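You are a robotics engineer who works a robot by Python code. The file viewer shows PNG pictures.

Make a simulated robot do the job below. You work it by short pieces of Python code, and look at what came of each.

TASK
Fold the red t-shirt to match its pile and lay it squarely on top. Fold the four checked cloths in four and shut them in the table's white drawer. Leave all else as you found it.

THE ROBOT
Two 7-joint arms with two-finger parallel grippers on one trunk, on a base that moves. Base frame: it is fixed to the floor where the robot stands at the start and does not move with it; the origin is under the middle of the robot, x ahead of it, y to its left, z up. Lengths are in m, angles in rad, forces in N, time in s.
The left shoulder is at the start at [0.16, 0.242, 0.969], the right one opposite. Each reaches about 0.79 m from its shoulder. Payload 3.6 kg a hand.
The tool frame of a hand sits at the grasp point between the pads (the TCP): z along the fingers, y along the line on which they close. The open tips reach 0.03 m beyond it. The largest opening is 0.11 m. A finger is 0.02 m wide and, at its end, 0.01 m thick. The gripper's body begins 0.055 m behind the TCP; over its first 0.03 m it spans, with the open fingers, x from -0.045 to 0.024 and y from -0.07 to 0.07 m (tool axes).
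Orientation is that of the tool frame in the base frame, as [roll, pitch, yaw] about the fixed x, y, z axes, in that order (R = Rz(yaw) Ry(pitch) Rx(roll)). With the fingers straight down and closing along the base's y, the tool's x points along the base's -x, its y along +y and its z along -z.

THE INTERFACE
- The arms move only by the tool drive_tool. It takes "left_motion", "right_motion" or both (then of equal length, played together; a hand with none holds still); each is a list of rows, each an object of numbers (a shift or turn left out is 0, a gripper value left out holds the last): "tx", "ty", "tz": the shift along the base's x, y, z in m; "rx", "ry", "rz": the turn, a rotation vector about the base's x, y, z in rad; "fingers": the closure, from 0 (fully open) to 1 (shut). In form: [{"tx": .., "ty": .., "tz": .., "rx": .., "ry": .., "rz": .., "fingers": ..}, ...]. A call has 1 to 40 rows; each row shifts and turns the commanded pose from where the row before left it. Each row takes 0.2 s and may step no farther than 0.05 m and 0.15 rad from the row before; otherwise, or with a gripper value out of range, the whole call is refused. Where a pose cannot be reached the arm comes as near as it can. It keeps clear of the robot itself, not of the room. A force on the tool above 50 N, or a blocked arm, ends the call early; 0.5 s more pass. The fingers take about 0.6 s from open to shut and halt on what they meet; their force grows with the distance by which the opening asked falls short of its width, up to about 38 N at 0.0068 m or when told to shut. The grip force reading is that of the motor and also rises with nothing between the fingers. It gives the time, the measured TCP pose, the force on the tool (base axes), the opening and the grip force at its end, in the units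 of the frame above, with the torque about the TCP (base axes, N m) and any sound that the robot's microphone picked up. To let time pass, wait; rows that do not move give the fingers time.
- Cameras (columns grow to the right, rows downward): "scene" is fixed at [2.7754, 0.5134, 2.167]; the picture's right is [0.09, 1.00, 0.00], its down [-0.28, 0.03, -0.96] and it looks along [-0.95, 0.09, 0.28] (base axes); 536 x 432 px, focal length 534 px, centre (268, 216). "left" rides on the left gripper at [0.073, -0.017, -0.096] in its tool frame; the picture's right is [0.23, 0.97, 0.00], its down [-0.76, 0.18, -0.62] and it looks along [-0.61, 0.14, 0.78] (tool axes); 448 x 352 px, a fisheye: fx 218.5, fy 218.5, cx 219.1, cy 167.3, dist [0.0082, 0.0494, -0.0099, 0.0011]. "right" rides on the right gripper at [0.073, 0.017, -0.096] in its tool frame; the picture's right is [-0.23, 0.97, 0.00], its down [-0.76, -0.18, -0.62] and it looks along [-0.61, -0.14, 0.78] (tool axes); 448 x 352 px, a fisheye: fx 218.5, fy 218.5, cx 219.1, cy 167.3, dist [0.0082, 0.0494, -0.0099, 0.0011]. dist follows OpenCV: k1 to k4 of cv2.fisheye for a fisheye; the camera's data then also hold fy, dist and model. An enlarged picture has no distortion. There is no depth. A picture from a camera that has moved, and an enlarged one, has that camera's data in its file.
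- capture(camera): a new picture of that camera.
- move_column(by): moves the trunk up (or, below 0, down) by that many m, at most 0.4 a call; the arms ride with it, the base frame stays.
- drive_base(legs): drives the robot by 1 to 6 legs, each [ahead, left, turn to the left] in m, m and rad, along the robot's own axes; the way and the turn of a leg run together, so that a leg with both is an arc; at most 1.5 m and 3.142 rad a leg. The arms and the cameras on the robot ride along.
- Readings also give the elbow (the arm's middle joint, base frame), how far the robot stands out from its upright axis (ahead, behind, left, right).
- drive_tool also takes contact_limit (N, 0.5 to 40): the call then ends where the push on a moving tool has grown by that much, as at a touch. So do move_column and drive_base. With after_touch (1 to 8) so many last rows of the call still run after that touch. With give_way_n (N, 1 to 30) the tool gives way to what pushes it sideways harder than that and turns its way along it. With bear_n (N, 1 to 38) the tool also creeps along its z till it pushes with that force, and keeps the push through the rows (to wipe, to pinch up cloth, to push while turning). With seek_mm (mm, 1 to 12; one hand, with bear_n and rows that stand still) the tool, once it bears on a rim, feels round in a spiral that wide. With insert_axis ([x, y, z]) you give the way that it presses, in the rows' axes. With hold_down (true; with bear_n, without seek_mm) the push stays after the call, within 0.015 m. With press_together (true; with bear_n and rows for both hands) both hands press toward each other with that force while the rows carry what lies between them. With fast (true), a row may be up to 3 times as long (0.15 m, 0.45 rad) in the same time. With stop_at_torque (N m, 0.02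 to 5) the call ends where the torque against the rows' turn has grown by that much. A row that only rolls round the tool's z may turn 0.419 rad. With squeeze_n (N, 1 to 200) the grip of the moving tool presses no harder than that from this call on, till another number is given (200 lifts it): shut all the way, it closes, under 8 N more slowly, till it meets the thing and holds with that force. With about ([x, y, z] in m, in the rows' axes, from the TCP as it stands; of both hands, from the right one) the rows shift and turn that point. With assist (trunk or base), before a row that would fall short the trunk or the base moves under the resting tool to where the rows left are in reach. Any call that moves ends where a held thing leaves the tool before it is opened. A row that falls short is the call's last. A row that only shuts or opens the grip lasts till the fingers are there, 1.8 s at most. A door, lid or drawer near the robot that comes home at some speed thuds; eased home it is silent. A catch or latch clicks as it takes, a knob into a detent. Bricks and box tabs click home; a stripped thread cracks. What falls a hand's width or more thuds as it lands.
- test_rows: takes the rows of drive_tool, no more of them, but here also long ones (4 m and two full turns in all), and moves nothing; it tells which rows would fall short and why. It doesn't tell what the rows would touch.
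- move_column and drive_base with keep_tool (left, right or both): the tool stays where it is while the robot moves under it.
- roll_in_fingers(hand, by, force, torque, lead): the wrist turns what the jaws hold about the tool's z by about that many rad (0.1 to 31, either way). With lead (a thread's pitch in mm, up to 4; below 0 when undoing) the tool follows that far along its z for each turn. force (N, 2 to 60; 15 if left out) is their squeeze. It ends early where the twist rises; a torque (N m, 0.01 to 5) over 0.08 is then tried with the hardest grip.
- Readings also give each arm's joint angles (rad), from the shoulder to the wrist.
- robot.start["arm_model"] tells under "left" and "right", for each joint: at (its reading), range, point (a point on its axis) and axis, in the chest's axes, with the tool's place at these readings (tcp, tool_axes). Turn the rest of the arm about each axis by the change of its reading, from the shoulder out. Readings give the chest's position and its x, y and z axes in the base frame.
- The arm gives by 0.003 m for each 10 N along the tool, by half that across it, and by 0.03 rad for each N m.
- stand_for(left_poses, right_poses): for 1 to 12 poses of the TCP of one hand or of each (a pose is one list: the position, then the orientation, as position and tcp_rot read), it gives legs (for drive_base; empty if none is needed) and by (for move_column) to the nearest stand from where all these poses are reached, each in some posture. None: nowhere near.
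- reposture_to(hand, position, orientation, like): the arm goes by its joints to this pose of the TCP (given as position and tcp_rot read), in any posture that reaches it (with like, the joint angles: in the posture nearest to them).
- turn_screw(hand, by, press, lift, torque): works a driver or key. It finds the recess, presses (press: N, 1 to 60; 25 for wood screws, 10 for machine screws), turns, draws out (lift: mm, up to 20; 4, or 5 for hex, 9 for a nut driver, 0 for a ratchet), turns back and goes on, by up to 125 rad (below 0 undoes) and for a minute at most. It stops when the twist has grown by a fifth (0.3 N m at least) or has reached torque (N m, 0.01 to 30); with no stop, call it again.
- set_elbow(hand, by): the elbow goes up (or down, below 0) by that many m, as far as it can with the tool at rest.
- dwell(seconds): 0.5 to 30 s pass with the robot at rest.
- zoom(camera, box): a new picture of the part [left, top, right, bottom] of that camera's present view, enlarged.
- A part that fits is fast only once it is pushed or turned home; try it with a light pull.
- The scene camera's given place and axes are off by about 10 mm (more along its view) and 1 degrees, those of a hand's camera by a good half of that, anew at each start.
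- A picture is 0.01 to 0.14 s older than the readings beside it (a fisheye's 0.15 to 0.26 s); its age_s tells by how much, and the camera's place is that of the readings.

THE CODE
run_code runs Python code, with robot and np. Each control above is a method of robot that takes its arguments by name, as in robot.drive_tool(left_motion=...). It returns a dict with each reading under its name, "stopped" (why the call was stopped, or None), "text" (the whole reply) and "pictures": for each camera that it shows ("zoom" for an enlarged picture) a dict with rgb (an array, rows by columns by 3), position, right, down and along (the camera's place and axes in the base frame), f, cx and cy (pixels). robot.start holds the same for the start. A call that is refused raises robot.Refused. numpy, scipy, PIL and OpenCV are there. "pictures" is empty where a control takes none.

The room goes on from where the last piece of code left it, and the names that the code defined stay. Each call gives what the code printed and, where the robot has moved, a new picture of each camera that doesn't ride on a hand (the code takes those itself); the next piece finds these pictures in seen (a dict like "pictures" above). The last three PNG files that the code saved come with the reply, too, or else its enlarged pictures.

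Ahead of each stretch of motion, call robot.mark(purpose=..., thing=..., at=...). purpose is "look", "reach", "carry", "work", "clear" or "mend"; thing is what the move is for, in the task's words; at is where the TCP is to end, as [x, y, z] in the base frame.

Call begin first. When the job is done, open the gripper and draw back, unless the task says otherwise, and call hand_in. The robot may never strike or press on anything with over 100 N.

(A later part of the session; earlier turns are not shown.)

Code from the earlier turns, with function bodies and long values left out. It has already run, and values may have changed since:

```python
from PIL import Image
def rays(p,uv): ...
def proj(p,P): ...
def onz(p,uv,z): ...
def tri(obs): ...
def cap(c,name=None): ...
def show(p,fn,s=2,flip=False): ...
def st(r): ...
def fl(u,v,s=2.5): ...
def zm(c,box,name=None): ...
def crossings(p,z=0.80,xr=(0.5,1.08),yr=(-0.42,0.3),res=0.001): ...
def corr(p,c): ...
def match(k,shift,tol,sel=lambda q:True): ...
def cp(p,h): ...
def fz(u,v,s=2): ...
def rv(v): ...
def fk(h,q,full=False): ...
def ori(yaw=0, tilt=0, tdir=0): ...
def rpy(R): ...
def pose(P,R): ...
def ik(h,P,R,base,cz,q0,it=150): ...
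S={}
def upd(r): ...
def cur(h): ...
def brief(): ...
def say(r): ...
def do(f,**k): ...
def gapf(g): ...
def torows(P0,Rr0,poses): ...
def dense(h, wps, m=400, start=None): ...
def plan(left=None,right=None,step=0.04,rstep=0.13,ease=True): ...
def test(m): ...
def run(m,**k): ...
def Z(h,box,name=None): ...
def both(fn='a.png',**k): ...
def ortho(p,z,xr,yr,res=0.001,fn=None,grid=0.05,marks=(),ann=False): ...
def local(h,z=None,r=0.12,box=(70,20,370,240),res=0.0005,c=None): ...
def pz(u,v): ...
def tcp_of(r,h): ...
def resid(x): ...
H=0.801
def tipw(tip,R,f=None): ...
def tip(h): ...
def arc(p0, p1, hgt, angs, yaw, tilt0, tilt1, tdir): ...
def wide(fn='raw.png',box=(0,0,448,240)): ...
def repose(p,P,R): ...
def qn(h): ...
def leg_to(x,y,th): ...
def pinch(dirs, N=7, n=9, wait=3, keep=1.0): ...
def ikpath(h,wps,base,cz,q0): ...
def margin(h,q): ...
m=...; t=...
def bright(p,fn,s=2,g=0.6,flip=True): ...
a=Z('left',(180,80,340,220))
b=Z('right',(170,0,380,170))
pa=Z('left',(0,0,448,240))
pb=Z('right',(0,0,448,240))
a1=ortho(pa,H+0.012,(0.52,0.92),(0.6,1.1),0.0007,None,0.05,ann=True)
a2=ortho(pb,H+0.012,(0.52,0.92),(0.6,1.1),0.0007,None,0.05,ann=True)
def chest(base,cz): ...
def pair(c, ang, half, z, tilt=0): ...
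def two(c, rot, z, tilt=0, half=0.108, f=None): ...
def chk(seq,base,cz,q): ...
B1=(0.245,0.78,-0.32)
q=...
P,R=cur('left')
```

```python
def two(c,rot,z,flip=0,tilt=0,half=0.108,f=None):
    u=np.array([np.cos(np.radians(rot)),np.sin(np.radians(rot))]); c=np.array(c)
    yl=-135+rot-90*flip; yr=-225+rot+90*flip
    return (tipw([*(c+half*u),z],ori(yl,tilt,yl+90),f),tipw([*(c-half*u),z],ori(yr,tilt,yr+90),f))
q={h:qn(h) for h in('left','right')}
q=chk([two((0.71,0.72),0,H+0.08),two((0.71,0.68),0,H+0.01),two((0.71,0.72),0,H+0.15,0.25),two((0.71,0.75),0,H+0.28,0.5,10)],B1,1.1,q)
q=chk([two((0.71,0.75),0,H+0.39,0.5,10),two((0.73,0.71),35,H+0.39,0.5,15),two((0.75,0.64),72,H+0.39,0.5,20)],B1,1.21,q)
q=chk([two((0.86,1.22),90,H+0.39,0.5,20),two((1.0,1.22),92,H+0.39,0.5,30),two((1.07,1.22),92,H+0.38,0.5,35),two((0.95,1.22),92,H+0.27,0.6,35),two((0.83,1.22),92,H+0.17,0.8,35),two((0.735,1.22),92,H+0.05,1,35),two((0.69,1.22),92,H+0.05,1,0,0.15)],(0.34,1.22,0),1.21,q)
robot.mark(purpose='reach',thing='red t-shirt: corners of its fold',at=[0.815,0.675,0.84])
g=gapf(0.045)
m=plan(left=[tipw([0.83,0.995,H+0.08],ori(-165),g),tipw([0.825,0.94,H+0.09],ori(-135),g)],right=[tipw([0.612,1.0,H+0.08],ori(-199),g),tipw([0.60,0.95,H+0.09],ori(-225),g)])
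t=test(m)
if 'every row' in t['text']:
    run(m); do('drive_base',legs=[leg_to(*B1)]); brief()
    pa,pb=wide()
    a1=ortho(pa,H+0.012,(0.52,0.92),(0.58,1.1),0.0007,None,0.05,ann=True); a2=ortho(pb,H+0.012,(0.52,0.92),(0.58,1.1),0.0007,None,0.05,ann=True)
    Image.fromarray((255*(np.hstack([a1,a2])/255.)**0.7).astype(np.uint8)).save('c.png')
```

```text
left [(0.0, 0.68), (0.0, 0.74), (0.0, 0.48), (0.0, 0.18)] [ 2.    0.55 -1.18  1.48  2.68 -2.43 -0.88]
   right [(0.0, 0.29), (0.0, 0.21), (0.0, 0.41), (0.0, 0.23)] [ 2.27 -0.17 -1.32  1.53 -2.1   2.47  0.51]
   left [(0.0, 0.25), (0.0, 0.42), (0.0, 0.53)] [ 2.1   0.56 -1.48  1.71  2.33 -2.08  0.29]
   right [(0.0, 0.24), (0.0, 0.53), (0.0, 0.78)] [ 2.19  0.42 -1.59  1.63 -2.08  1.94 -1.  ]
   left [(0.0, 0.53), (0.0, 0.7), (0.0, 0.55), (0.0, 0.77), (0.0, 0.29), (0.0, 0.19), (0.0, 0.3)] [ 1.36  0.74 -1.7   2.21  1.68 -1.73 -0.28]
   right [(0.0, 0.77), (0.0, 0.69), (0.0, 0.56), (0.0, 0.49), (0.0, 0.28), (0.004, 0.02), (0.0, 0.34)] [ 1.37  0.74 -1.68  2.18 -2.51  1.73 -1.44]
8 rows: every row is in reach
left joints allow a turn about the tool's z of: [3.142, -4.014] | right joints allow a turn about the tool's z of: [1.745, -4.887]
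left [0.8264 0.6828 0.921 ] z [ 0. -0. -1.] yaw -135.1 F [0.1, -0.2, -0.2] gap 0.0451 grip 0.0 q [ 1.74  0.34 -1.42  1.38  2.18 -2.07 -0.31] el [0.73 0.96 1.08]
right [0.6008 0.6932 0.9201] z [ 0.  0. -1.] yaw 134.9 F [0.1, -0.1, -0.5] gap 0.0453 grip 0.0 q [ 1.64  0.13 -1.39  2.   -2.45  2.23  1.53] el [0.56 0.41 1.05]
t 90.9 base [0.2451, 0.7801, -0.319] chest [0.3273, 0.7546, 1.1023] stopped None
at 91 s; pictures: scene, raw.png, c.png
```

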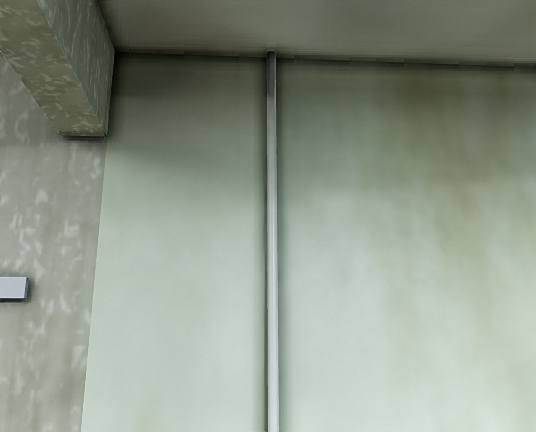

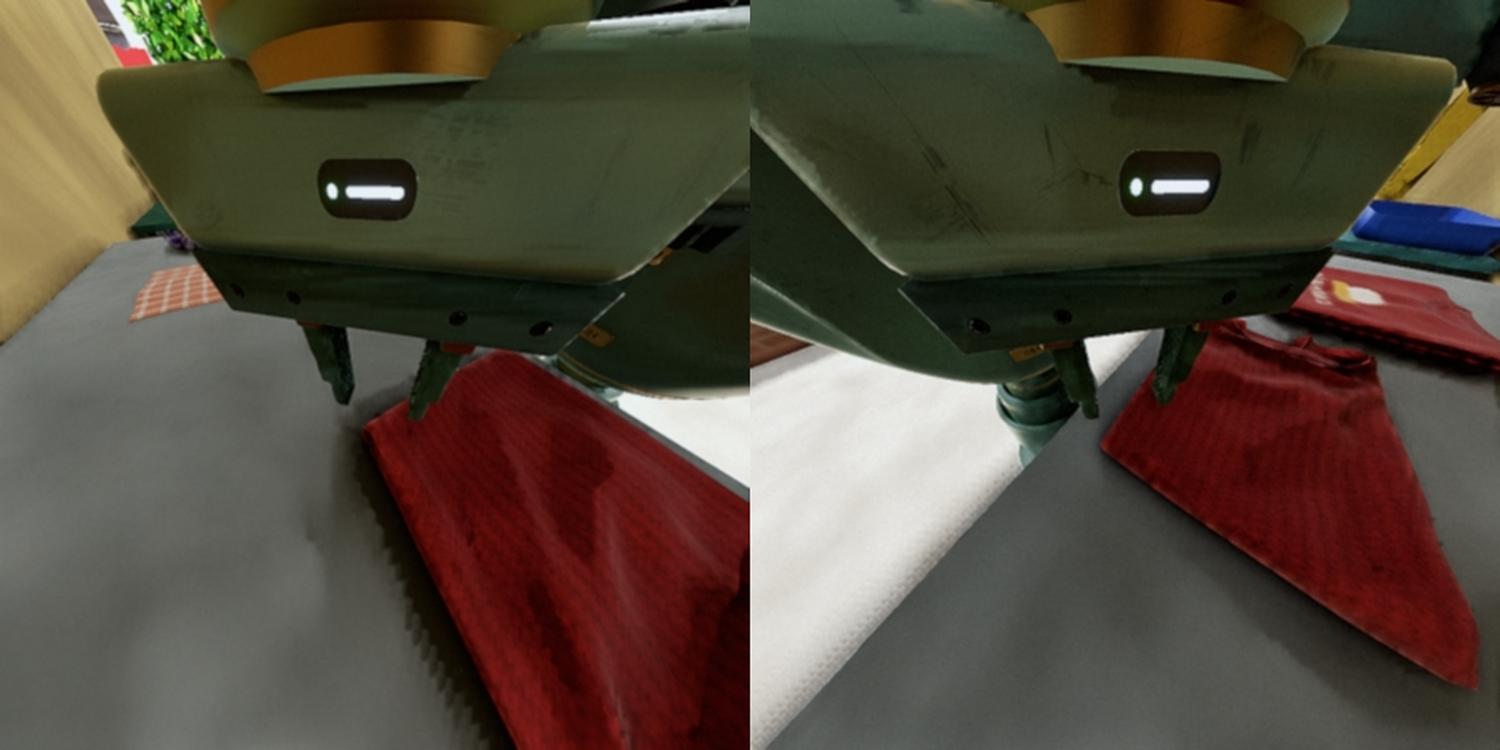

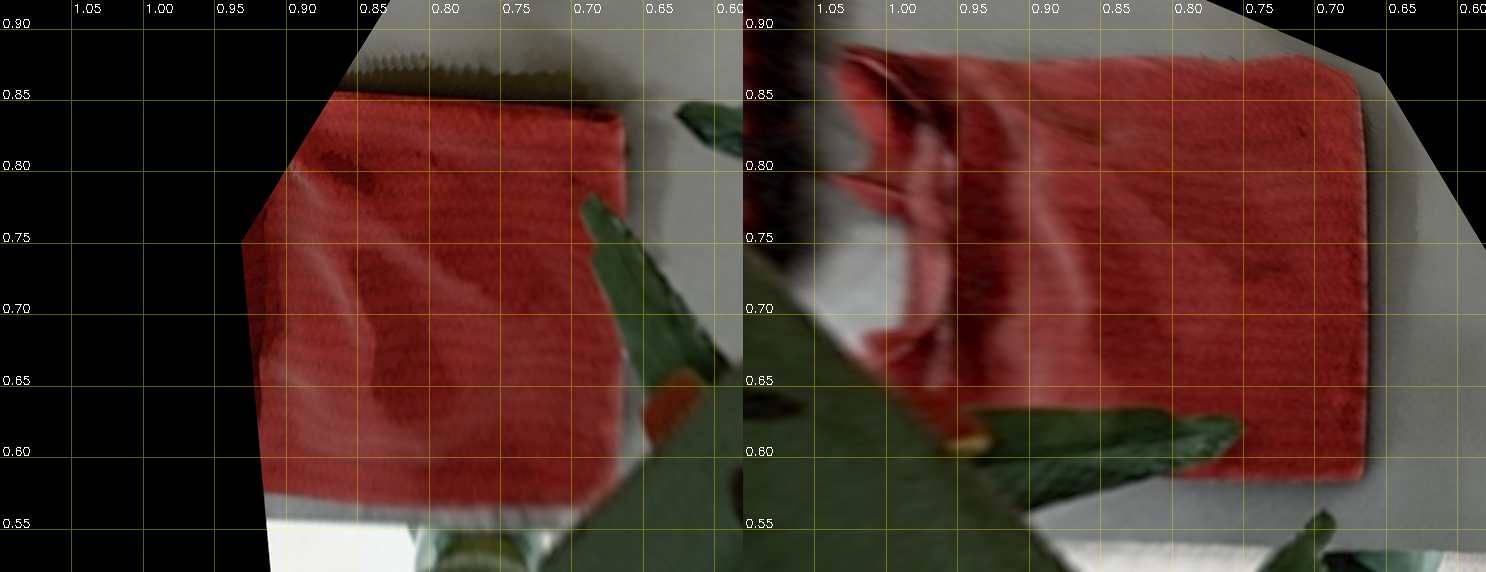

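```python
g=gapf(0.045)
m=plan(left=[tipw([0.815,0.687,H+0.04],ori(-135))],right=[tipw([0.609,0.689,H+0.04],ori(-225))],step=0.03)
t=test(m)
if 'every row' in t['text']:
    run(m); brief(); both(z=H+0.014,r=0.1,res=0.0004)
```

```text
3 rows: every row is in reach
left joints allow a turn about the tool's z of: [2.967, -4.014] | right joints allow a turn about the tool's z of: [1.745, -4.887]
left [0.8146 0.6882 0.8714] z [ 0. -0. -1.] yaw -135.1 F [-0.1, -0.4, -0.1] gap 0.0451 grip 0.1 q [ 1.64  0.36 -1.43  1.44  2.05 -1.99 -0.32] el [0.73 0.97 1.05]
right [0.6086 0.6903 0.871 ] z [ 0.01  0.   -1.  ] yaw 134.8 F [0.2, -0.1, -0.4] gap 0.0453 grip 0.0 q [ 1.56  0.15 -1.47  1.97 -2.52  2.13  1.53] el [0.55 0.41 1.02]
t 92.1 base [0.2451, 0.7806, -0.319] chest [0.3272, 0.7557, 1.1023] stopped None
at 92 s; pictures: scene, a.png, raw.png
```

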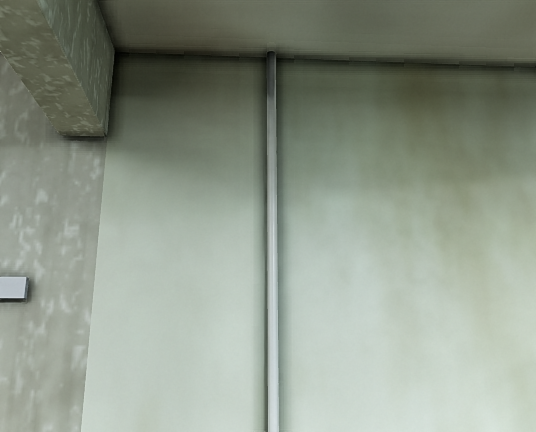

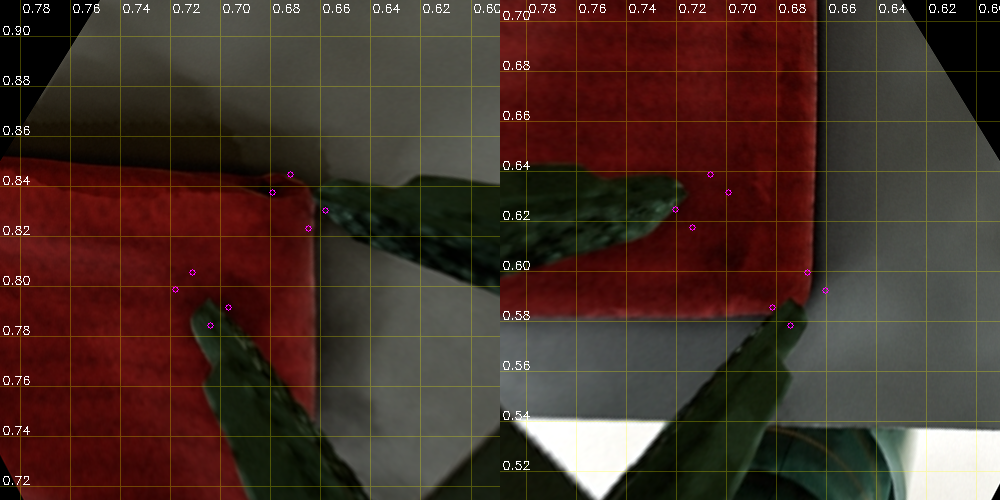

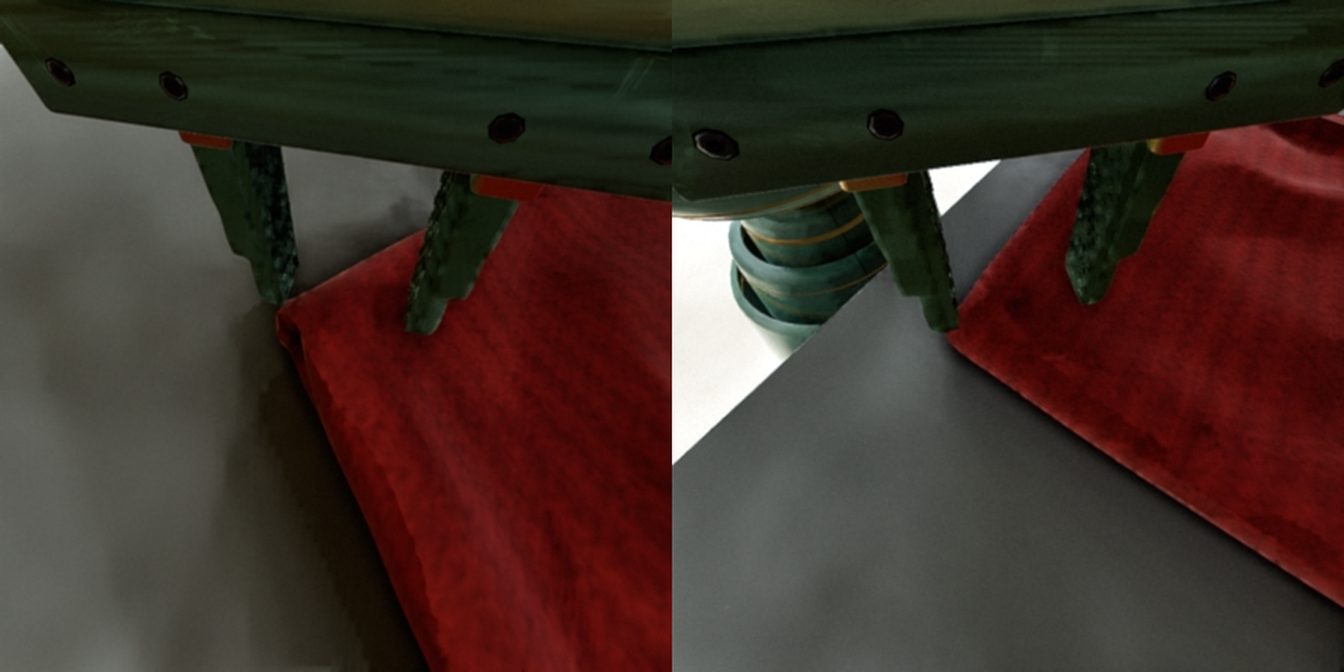

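```python
run(plan(left=[tipw([0.815,0.688,H+0.014],ori(-135))],right=[tipw([0.609,0.691,H+0.014],ori(-225))],step=0.02))
pinch({'left':(-0.707,0.707),'right':(0.707,0.707)},keep=0.75,N=8,wait=4); brief()
both(z=H+0.014,r=0.1,res=0.0004);
```

```text
left joints allow a turn about the tool's z of: [2.793, -3.84] | right joints allow a turn about the tool's z of: [1.745, -4.887]
left joints allow a turn about the tool's z of: [2.793, -3.84] | right joints allow a turn about the tool's z of: [1.745, -4.887]
left [0.8037 0.6984 0.8419] z [-0.   -0.01 -1.  ] yaw -134.7 F [0.8, -2.1, 7.2] gap 0.0082 grip 16.8 q [ 1.57  0.4  -1.44  1.5   1.98 -1.93 -0.33] el [0.73 0.98 1.03]
right [0.6191 0.7014 0.8413] z [-0. -0. -1.] yaw 135.1 F [-1.9, -1.8, 8.3] gap 0.0062 grip 8.5 q [ 1.53  0.11 -1.54  1.88 -2.51  2.03  1.54] el [0.55 0.42 1.02]
t 96.2 base [0.2451, 0.7805, -0.319] chest [0.3258, 0.7556, 1.103] stopped None
at 96 s; pictures: scene, a.png, raw.png
```

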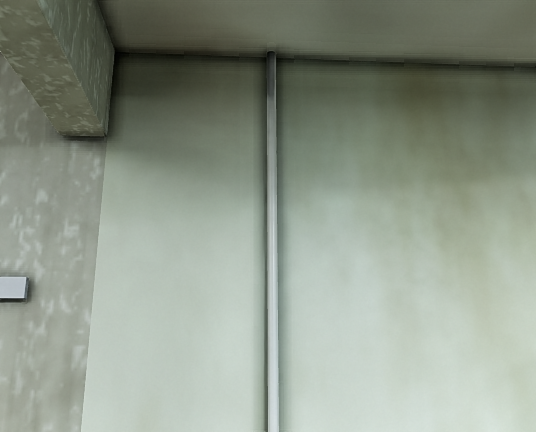

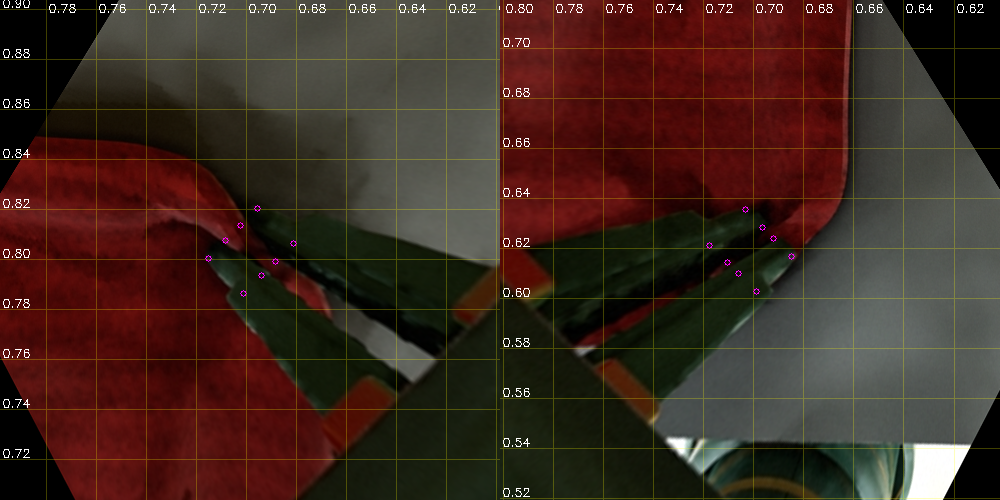

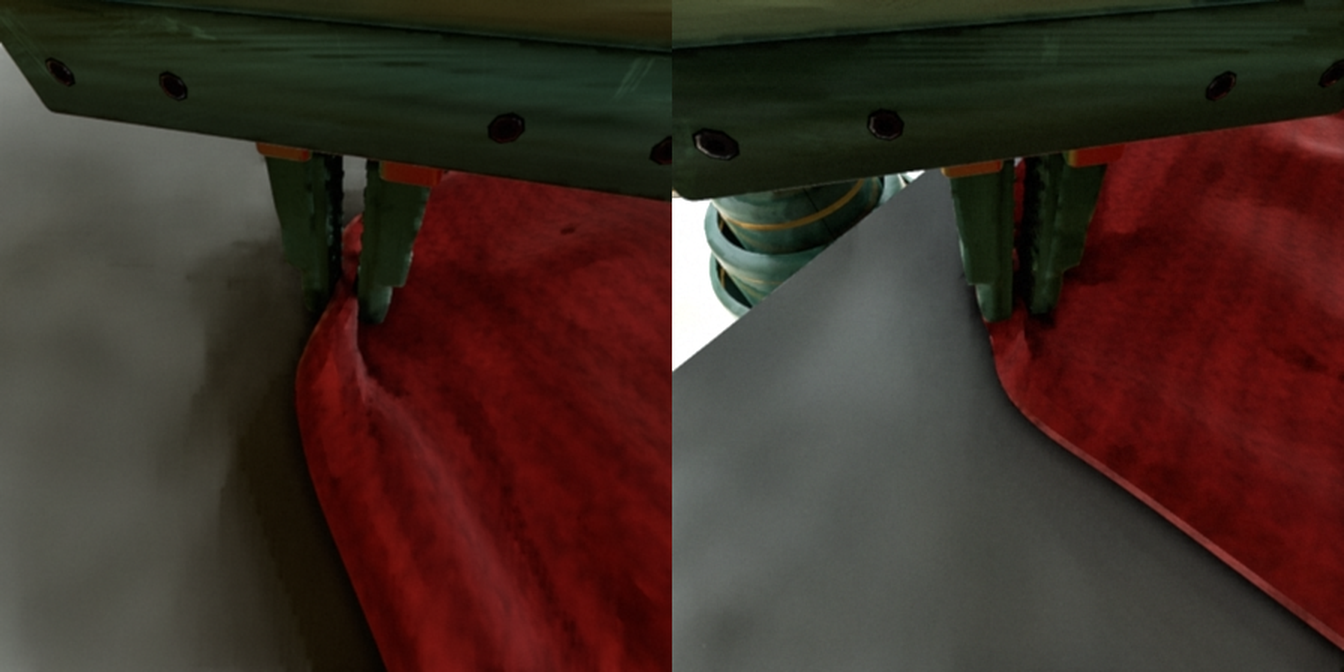

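```python
robot.mark(purpose='carry',thing='folded red t-shirt onto its pile',at=[0.745,1.31,0.87])
HF=0.093
def plan2(seq,**k): return plan(left=[s_[0] for s_ in seq],right=[s_[1] for s_ in seq],**k)
m=plan2([two((0.711,0.705),0,H+0.05,0.03,0,HF),two((0.711,0.73),0,H+0.15,0.25,0,HF),two((0.711,0.77),0,H+0.28,0.45,8,HF)],step=0.03)
t=test(m)
if 'every row' in t['text']:
    run(m); brief(); wide(box=(40,0,410,240))
```

```text
11 rows: every row is in reach
left joints allow a turn about the tool's z of: [2.443, -4.538] | right joints allow a turn about the tool's z of: [2.618, -3.665]
left [0.8046 0.7747 1.1072] z [ 0.01 -0.14 -0.99] yaw -175.7 F [-0.9, -0.3, -0.8] gap 0.0074 grip 13.6 q [ 2.05  0.62 -1.28  1.58  2.7  -2.37 -0.82] el [0.72 1.05 1.17]
right [0.619  0.7751 1.1079] z [-0.01 -0.14 -0.99] yaw 175.5 F [0.7, -0.3, -0.9] gap 0.0058 grip 6.2 q [ 2.29 -0.21 -1.37  1.43 -2.    2.36  0.6 ] el [0.55 0.53 1.24]
t 98.9 base [0.2451, 0.7805, -0.319] chest [0.3274, 0.7558, 1.1024] stopped None
at 99 s; pictures: scene, raw.png
```

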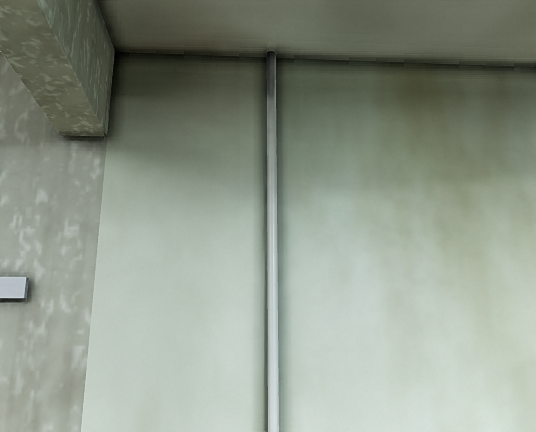

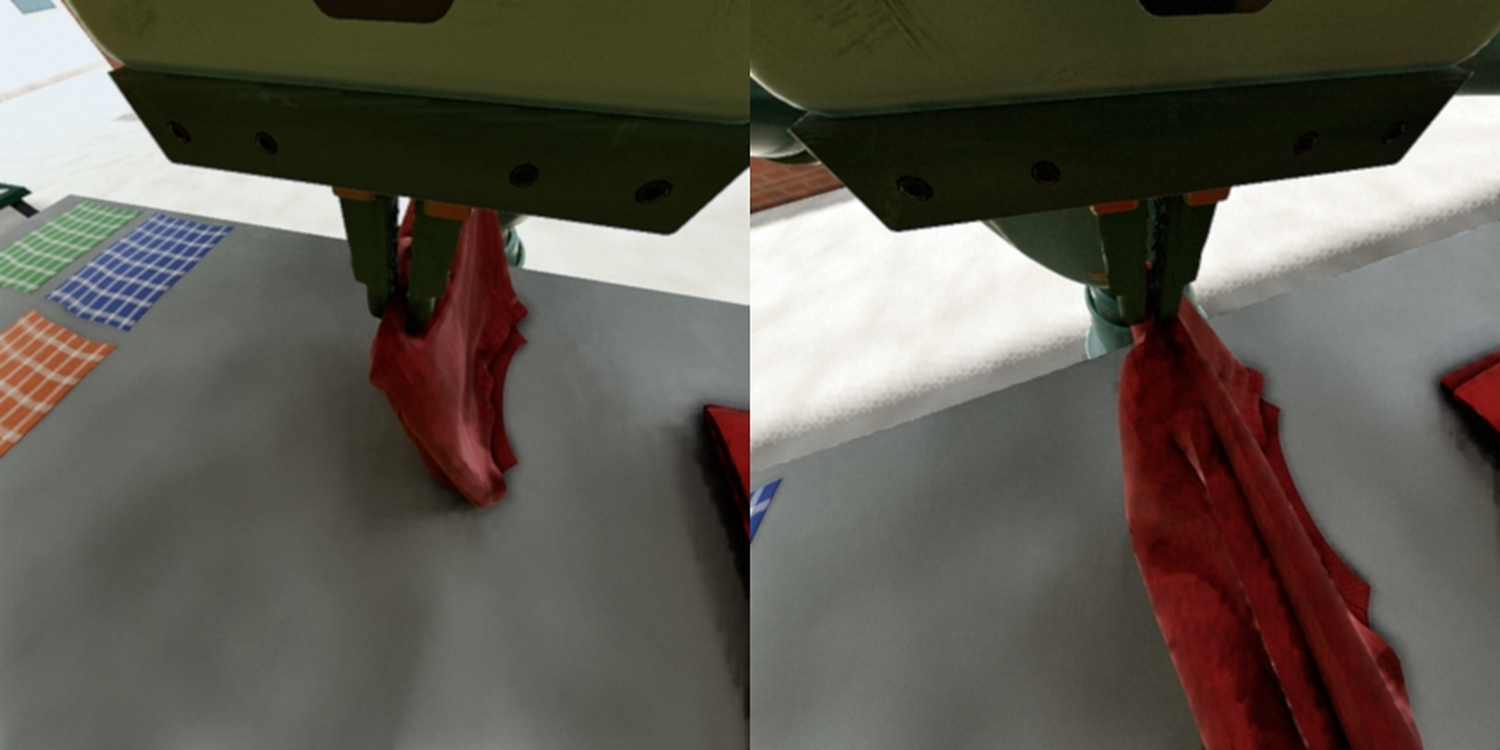

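```python
do('move_column',by=0.12); brief()
m=plan2([two((0.725,0.73),30,H+0.40,0.5,13,HF),two((0.75,0.64),72,H+0.40,0.5,20,HF)],step=0.03,rstep=0.09)
t=test(m)
if 'every row' in t['text'] and S['left_finger_gap']>0.003 and S['right_finger_gap']>0.003:
    run(m); brief(); wide(box=(40,0,410,240))
```

```text
left [0.8052 0.7754 1.2252] z [ 0.02 -0.14 -0.99] yaw -175.5 F [-1.0, -0.1, -0.6] gap 0.0072 grip 13.3 q [ 1.99  0.55 -1.4   1.38  2.62 -2.26 -1.03] el [0.68 1.04 1.31]
right [0.6204 0.7748 1.2258] z [-0.02 -0.14 -0.99] yaw 175.5 F [0.8, 0.1, -1.0] gap 0.0058 grip 6.6 q [ 2.35 -0.21 -1.65  1.3  -1.64  2.08  0.52] el [0.48 0.55 1.4 ]
t 101.6 base [0.2451, 0.7806, -0.319] chest [0.2883, 0.7692, 1.2215] stopped None
17 rows: every row is in reach
left joints allow a turn about the tool's z of: [3.84, -3.491] | right joints allow a turn about the tool's z of: [4.363, -2.094]
left [0.7684 0.7313 1.231 ] z [ 0.32 -0.11 -0.94] yaw -108.4 F [0.2, -1.6, -1.0] gap 0.007 grip 12.5 q [ 2.21  0.51 -1.65  1.67  2.33 -1.89  0.19] el [0.66 1.03 1.36]
right [0.7104 0.5548 1.2311] z [ 0.33 -0.1  -0.94] yaw -107.9 F [0.2, 1.3, -1.2] gap 0.0053 grip 5.2 q [ 2.34  0.36 -1.83  1.59 -1.8   1.7  -0.92] el [0.44 0.38 1.4 ]
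t 105.6 base [0.2451, 0.7806, -0.319] chest [0.2878, 0.7689, 1.2217] stopped None
at 106 s; pictures: scene, raw.png
```

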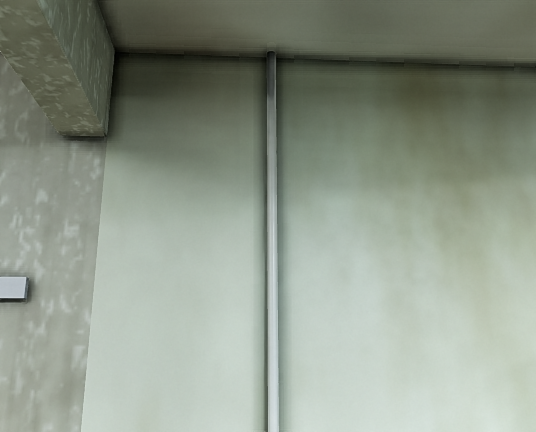

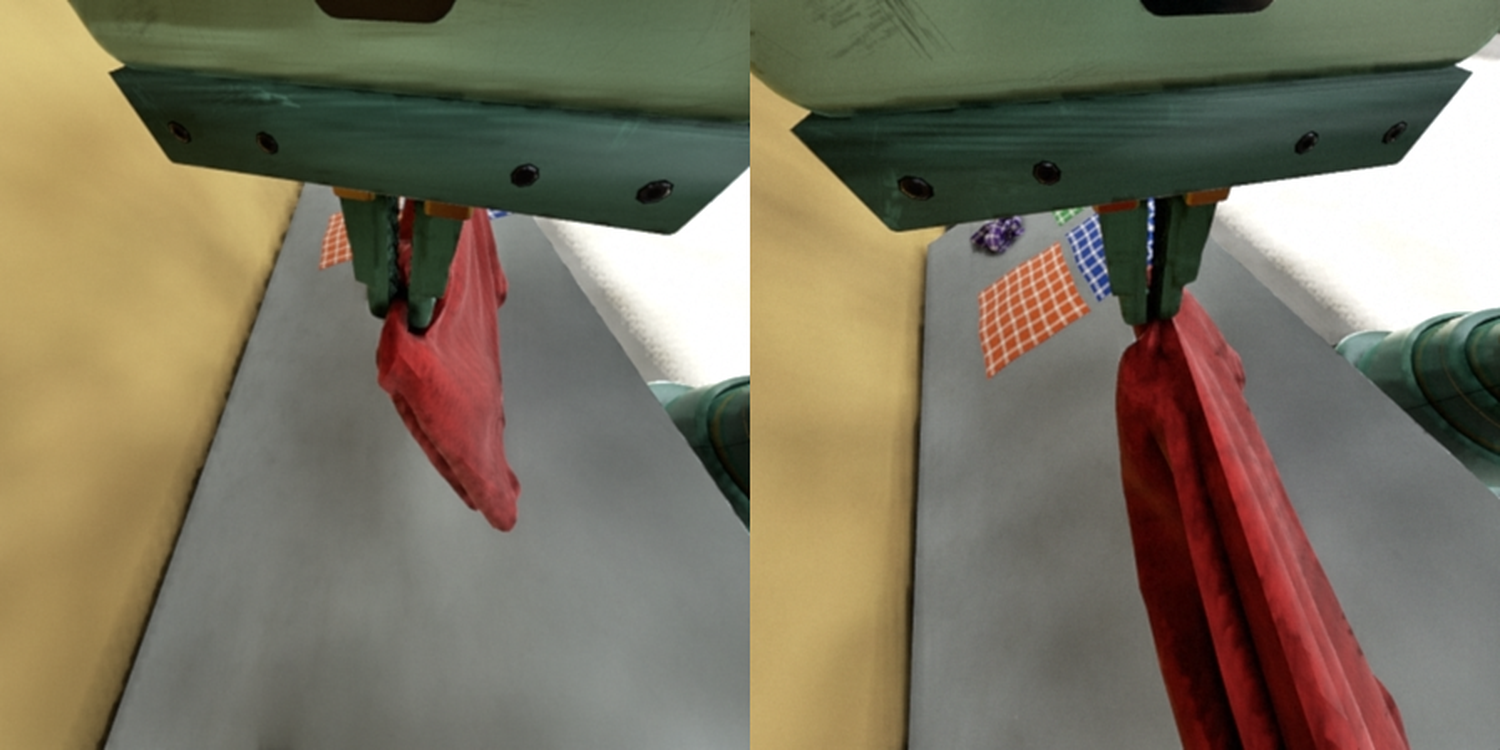

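```python
u=np.array([np.cos(np.radians(72)),np.sin(np.radians(72))])*0.003
do('drive_tool',left_motion=[{'tx':-u[0],'ty':-u[1],'fingers':1.0}],right_motion=[{'tx':u[0],'ty':u[1],'fingers':1.0}])
do('drive_base',legs=[leg_to(0.335,1.22,0.0)]); brief()
pa,pb=wide()
a1=ortho(pa,0.829,(0.6,1.15),(0.98,1.48),0.0007,None,0.05,ann=True); a2=ortho(pb,0.829,(0.6,1.15),(0.98,1.48),0.0007,None,0.05,ann=True)
Image.fromarray(np.hstack([a1,a2])).save('c.png')
```

```text
left joints allow a turn about the tool's z of: [3.84, -3.491] | right joints allow a turn about the tool's z of: [4.363, -2.094]
left [0.8442 1.3331 1.231 ] z [ 0.34 -0.   -0.94] yaw -89.9 F [0.3, -1.0, -1.2] gap 0.007 grip 12.0 q [ 2.21  0.5  -1.65  1.67  2.33 -1.89  0.19] el [0.64 1.59 1.36]
right [0.8459 1.1537 1.2309] z [ 0.34  0.01 -0.94] yaw -89.5 F [0.1, 0.3, -0.6] gap 0.0051 grip 4.8 q [ 2.34  0.35 -1.83  1.59 -1.8   1.7  -0.91] el [0.64 0.9  1.4 ]
t 111.4 base [0.3355, 1.218, 0.006] chest [0.3769, 1.219, 1.2217] stopped None
at 111 s; pictures: scene, raw.png, c.png
```

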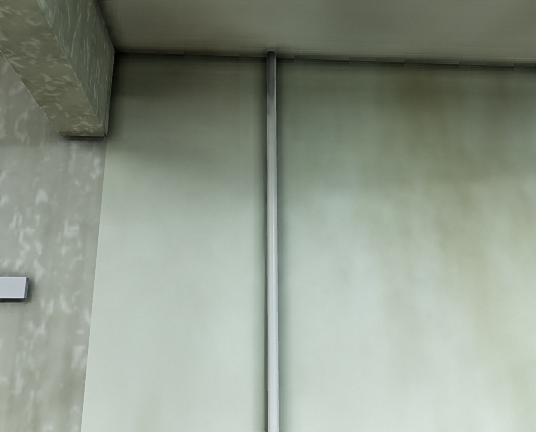

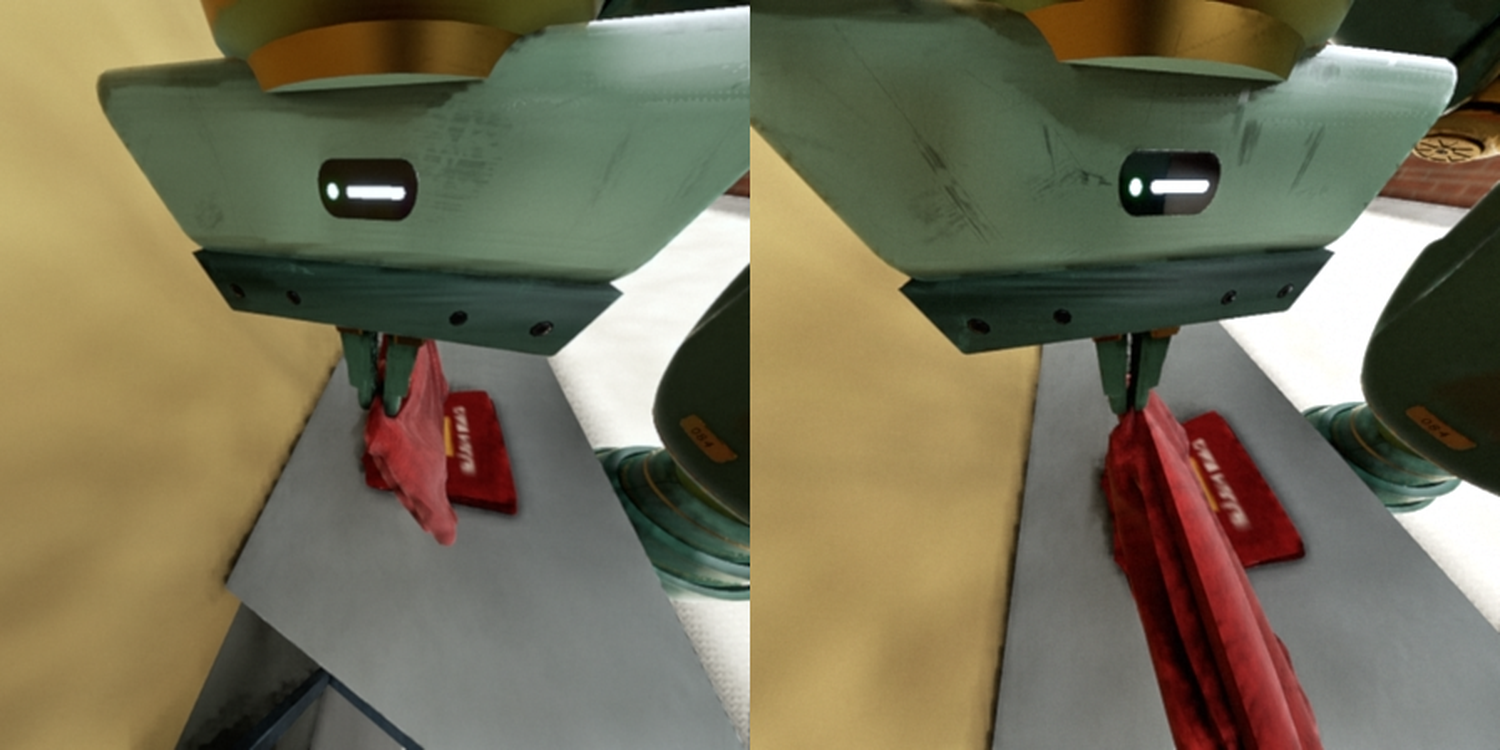

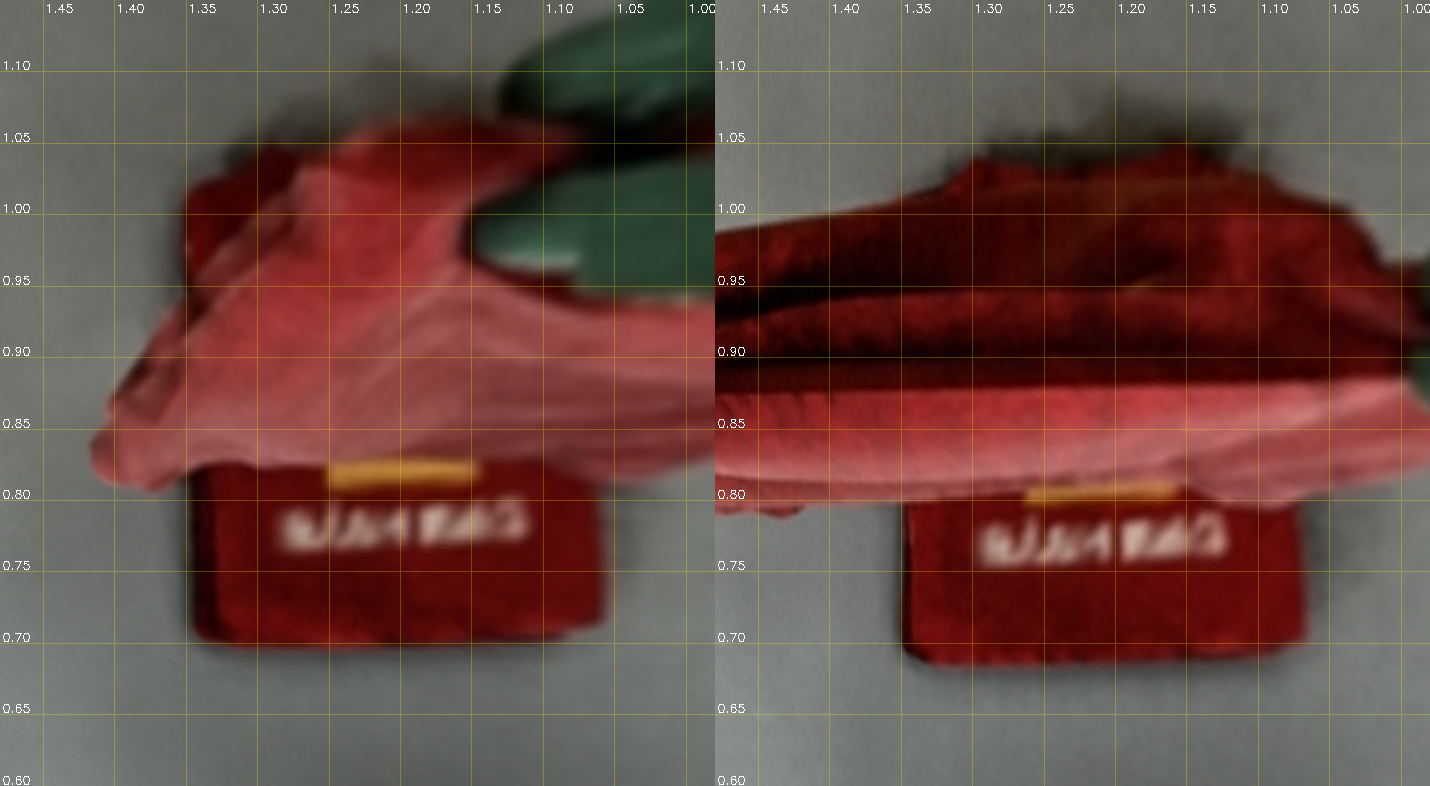

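```python
a=Z('left',(110,50,270,210)); bright(a,'a.png',g=0.8)
b=Z('right',(60,0,280,200)); bright(b,'b.png',g=0.8)
```

```text
at 113 s; pictures: a.png, b.png
```

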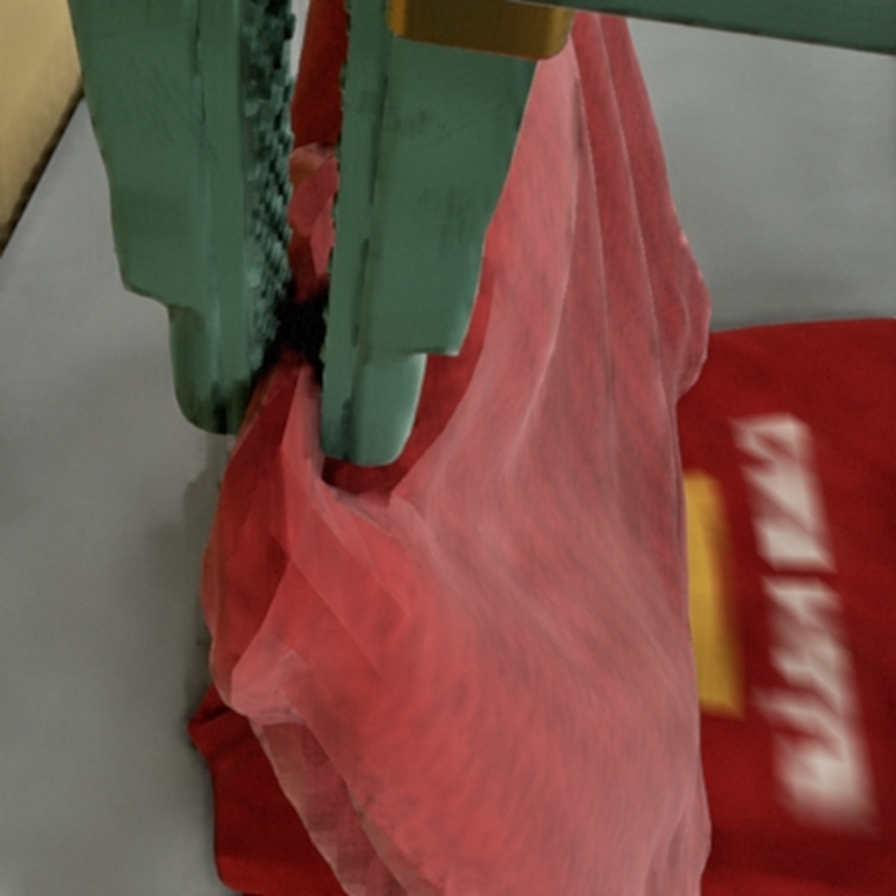

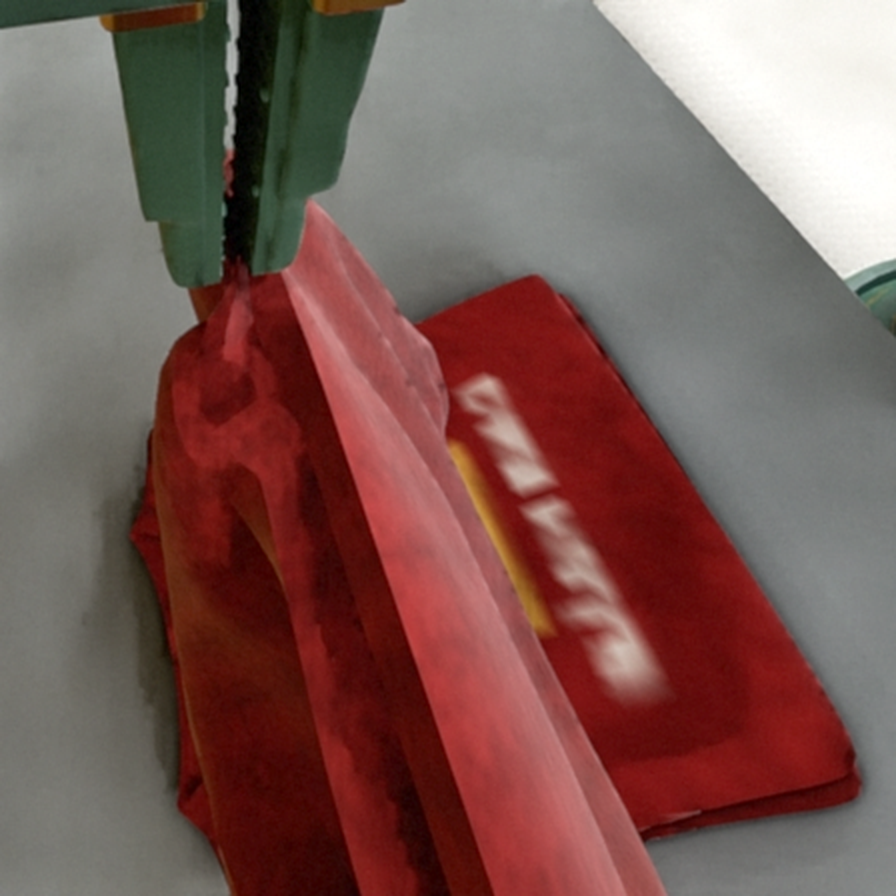

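```python
HF=0.090
m=plan2([two((0.98,1.212),91,H+0.40,0.5,27,HF),two((1.085,1.202),92,H+0.39,0.5,33,HF)],step=0.03)
t=test(m)
if 'every row' in t['text']:
    run(m); brief()
    m=plan2([two((1.06,1.202),92,H+0.345,0.5,33,HF),two((1.00,1.203),92,H+0.30,0.52,33,HF),two((0.90,1.205),92.5,H+0.215,0.65,30,HF),two((0.83,1.205),92.5,H+0.145,0.8,28,HF)],step=0.025)
    t=test(m)
    if 'every row' in t['text']:
        run(m); brief()
        pa,pb=wide()
        a1=ortho(pa,0.835,(0.6,1.15),(0.98,1.48),0.0007,None,0.05,ann=True); a2=ortho(pb,0.835,(0.6,1.15),(0.98,1.48),0.0007,None,0.05,ann=True)
        Image.fromarray(np.hstack([a1,a2])).save('c.png')
```

```text
9 rows: left hand would fall short: row 9 (row 9: the arm is stretched; short by 0.013 m and 0.017 rad; no clear posture reaches the last pose from here; it does with the base 0.1 m ahead and 0.0 to the left; it does with the tool turned by [0.017, -0.524, 0.0] rad about the base axes; with assist the robot looks for a place from which the rows are in reach)
right hand would fall short: row 9 (row 9: the arm is stretched; short by 0.004 m and 0.0 rad; no clear posture reaches the last pose from here; it does with the base 0.1 m ahead and 0.0 to the left; it does with the tool turned by [0.332, -0.367, 0.209] rad about the base axes; with assist the robot looks for a place from which the rows are in reach)
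at 113 s; pictures: scene
```

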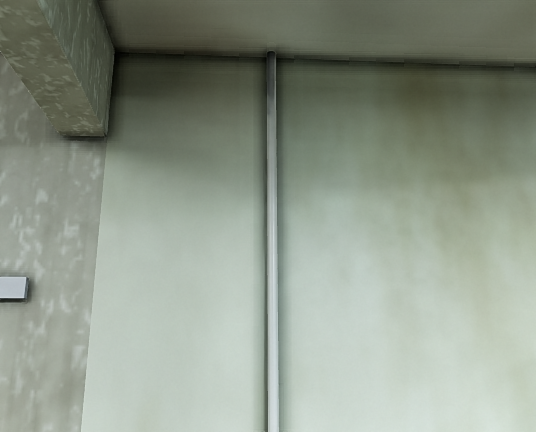

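```python
m=plan2([two((0.98,1.212),91,H+0.40,0.5,32,HF),two((1.08,1.202),92,H+0.385,0.5,42,HF)],step=0.03)
t=test(m)
if 'every row' in t['text']:
    run(m); brief()
    m=plan2([two((1.058,1.202),92,H+0.345,0.5,40,HF),two((1.00,1.203),92,H+0.30,0.52,36,HF),two((0.90,1.205),92.5,H+0.215,0.65,30,HF),two((0.83,1.205),92.5,H+0.145,0.8,28,HF)],step=0.025)
    t=test(m)
    if 'every row' in t['text']:
        run(m); brief()
        pa,pb=wide()
        a1=ortho(pa,0.835,(0.6,1.15),(0.98,1.48),0.0007,None,0.05,ann=True); a2=ortho(pb,0.835,(0.6,1.15),(0.98,1.48),0.0007,None,0.05,ann=True)
        Image.fromarray(np.hstack([a1,a2])).save('c.png')
```

```text
9 rows: every row is in reach
left joints allow a turn about the tool's z of: [2.618, -3.316] | right joints allow a turn about the tool's z of: [4.363, -1.745]
left [1.0566 1.2919 1.2075] z [ 0.67  0.02 -0.75] yaw -88.1 F [1.3, -1.3, -1.2] gap 0.007 grip 11.8 q [ 1.92  0.07 -1.56  0.79  1.63 -1.46 -0.34] el [0.7  1.45 1.29]
right [1.063  1.1119 1.2079] z [ 0.66  0.02 -0.75] yaw -87.4 F [-0.6, 0.9, -1.0] gap 0.0051 grip 4.3 q [ 2.05  0.18 -1.86  0.87 -1.97  1.24 -1.19] el [0.69 0.95 1.32]
t 115.3 base [0.3355, 1.2177, 0.006] chest [0.3773, 1.2195, 1.2217] stopped None
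15 rows: every row is in reach
left joints allow a turn about the tool's z of: [3.316, -3.142] | right joints allow a turn about the tool's z of: [4.363, -2.793]
left [0.8131 1.3    0.9729] z [ 0.43 -0.2  -0.88] yaw -114.3 F [1.0, -1.3, -0.3] gap 0.007 grip 12.1 q [ 1.66  0.59 -1.8   2.03  1.34 -1.34 -0.01] el [0.67 1.61 1.2 ]
right [0.8215 1.108  0.973 ] z [ 0.42  0.24 -0.88] yaw -61.0 F [0.1, 0.9, -0.7] gap 0.005 grip 4.1 q [ 1.86  0.66 -2.05  2.04 -2.38  1.04 -0.74] el [0.66 0.81 1.25]
t 118.8 base [0.3355, 1.2177, 0.006] chest [0.3771, 1.2193, 1.2218] stopped None
at 119 s; pictures: scene, raw.png, c.png
```

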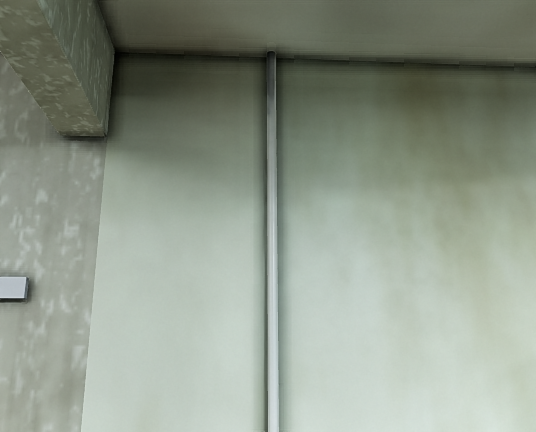

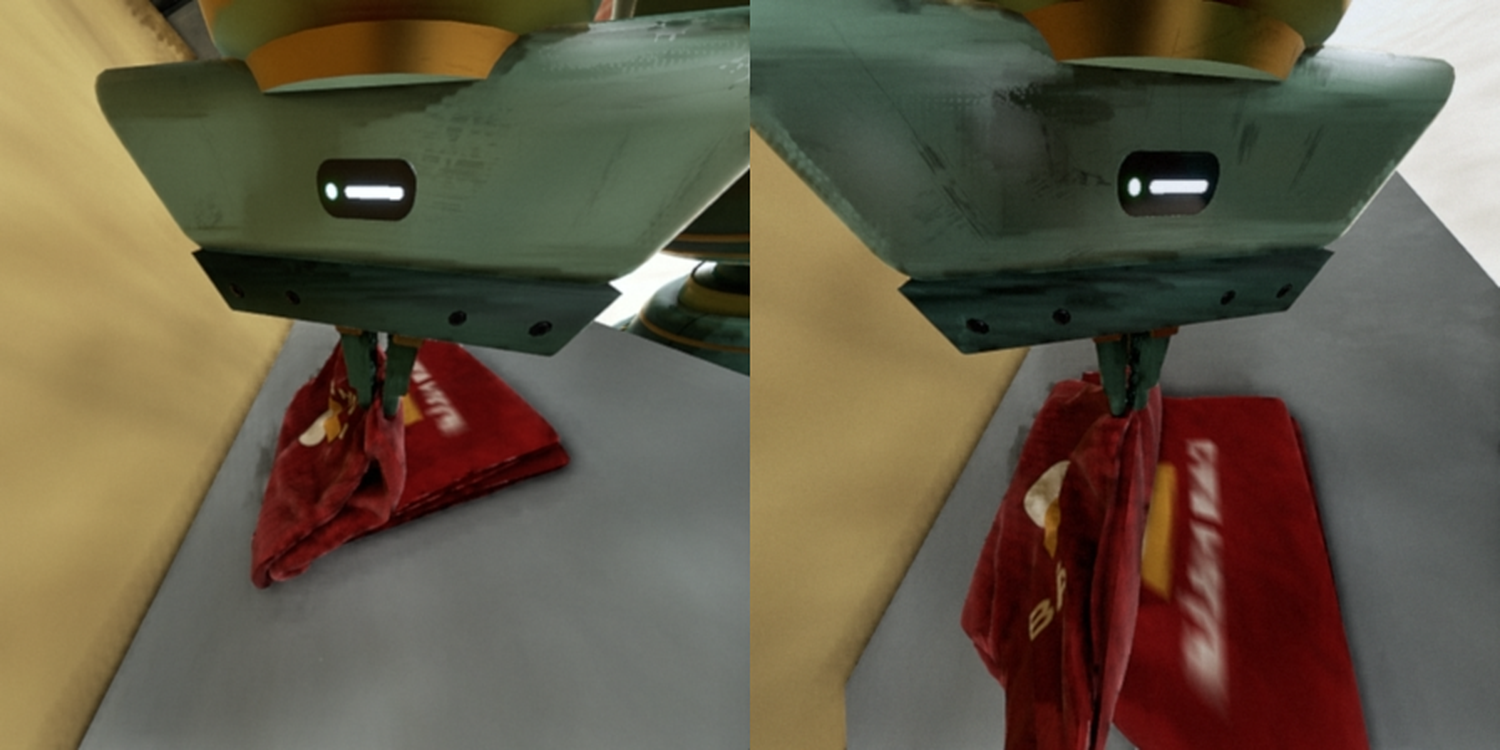

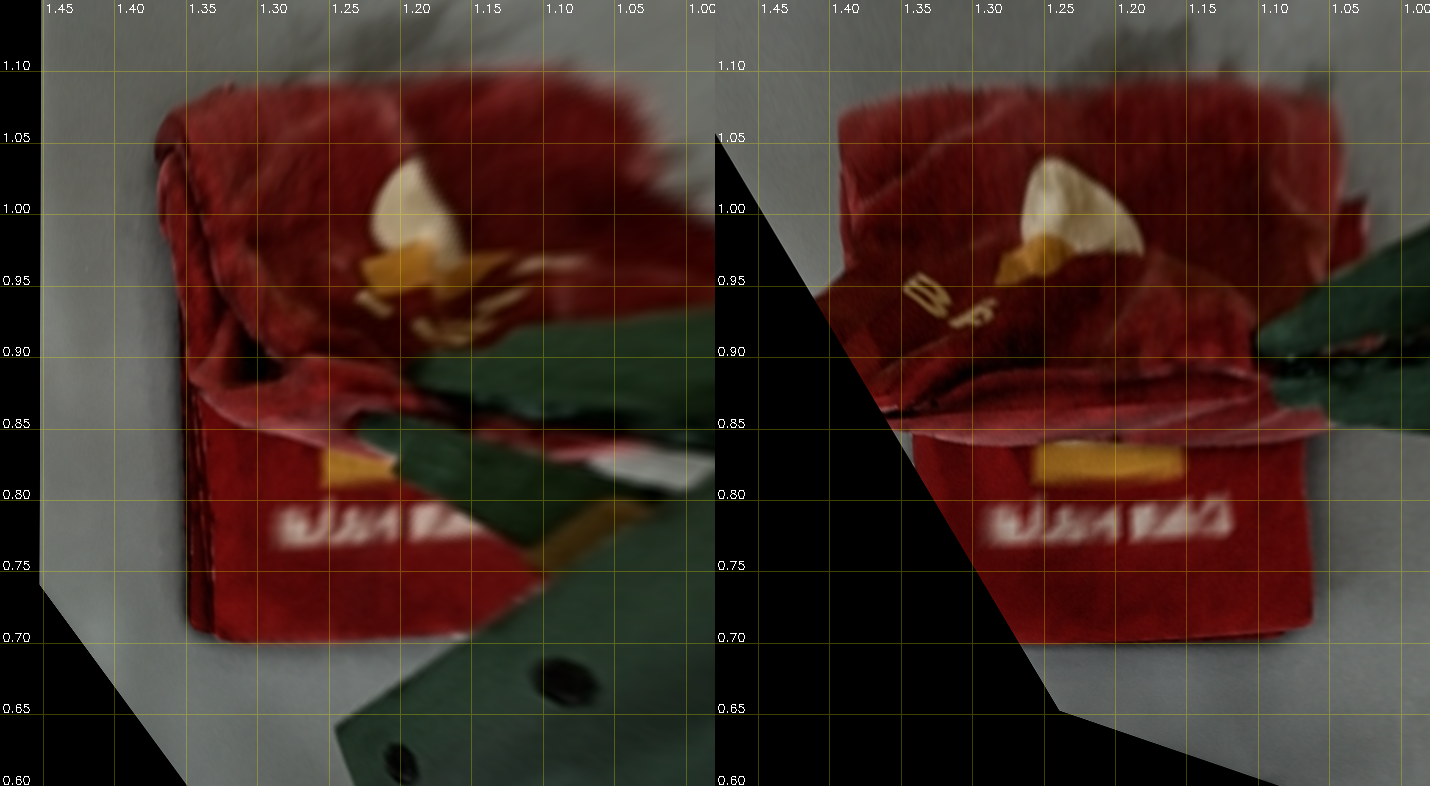

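```python
a=Z('left',(200,10,350,170)); bright(a,'a.png',g=0.6)
b=Z('right',(200,10,380,190)); bright(b,'b.png',g=0.6)
```

```text
at 120 s; pictures: a.png, b.png
```

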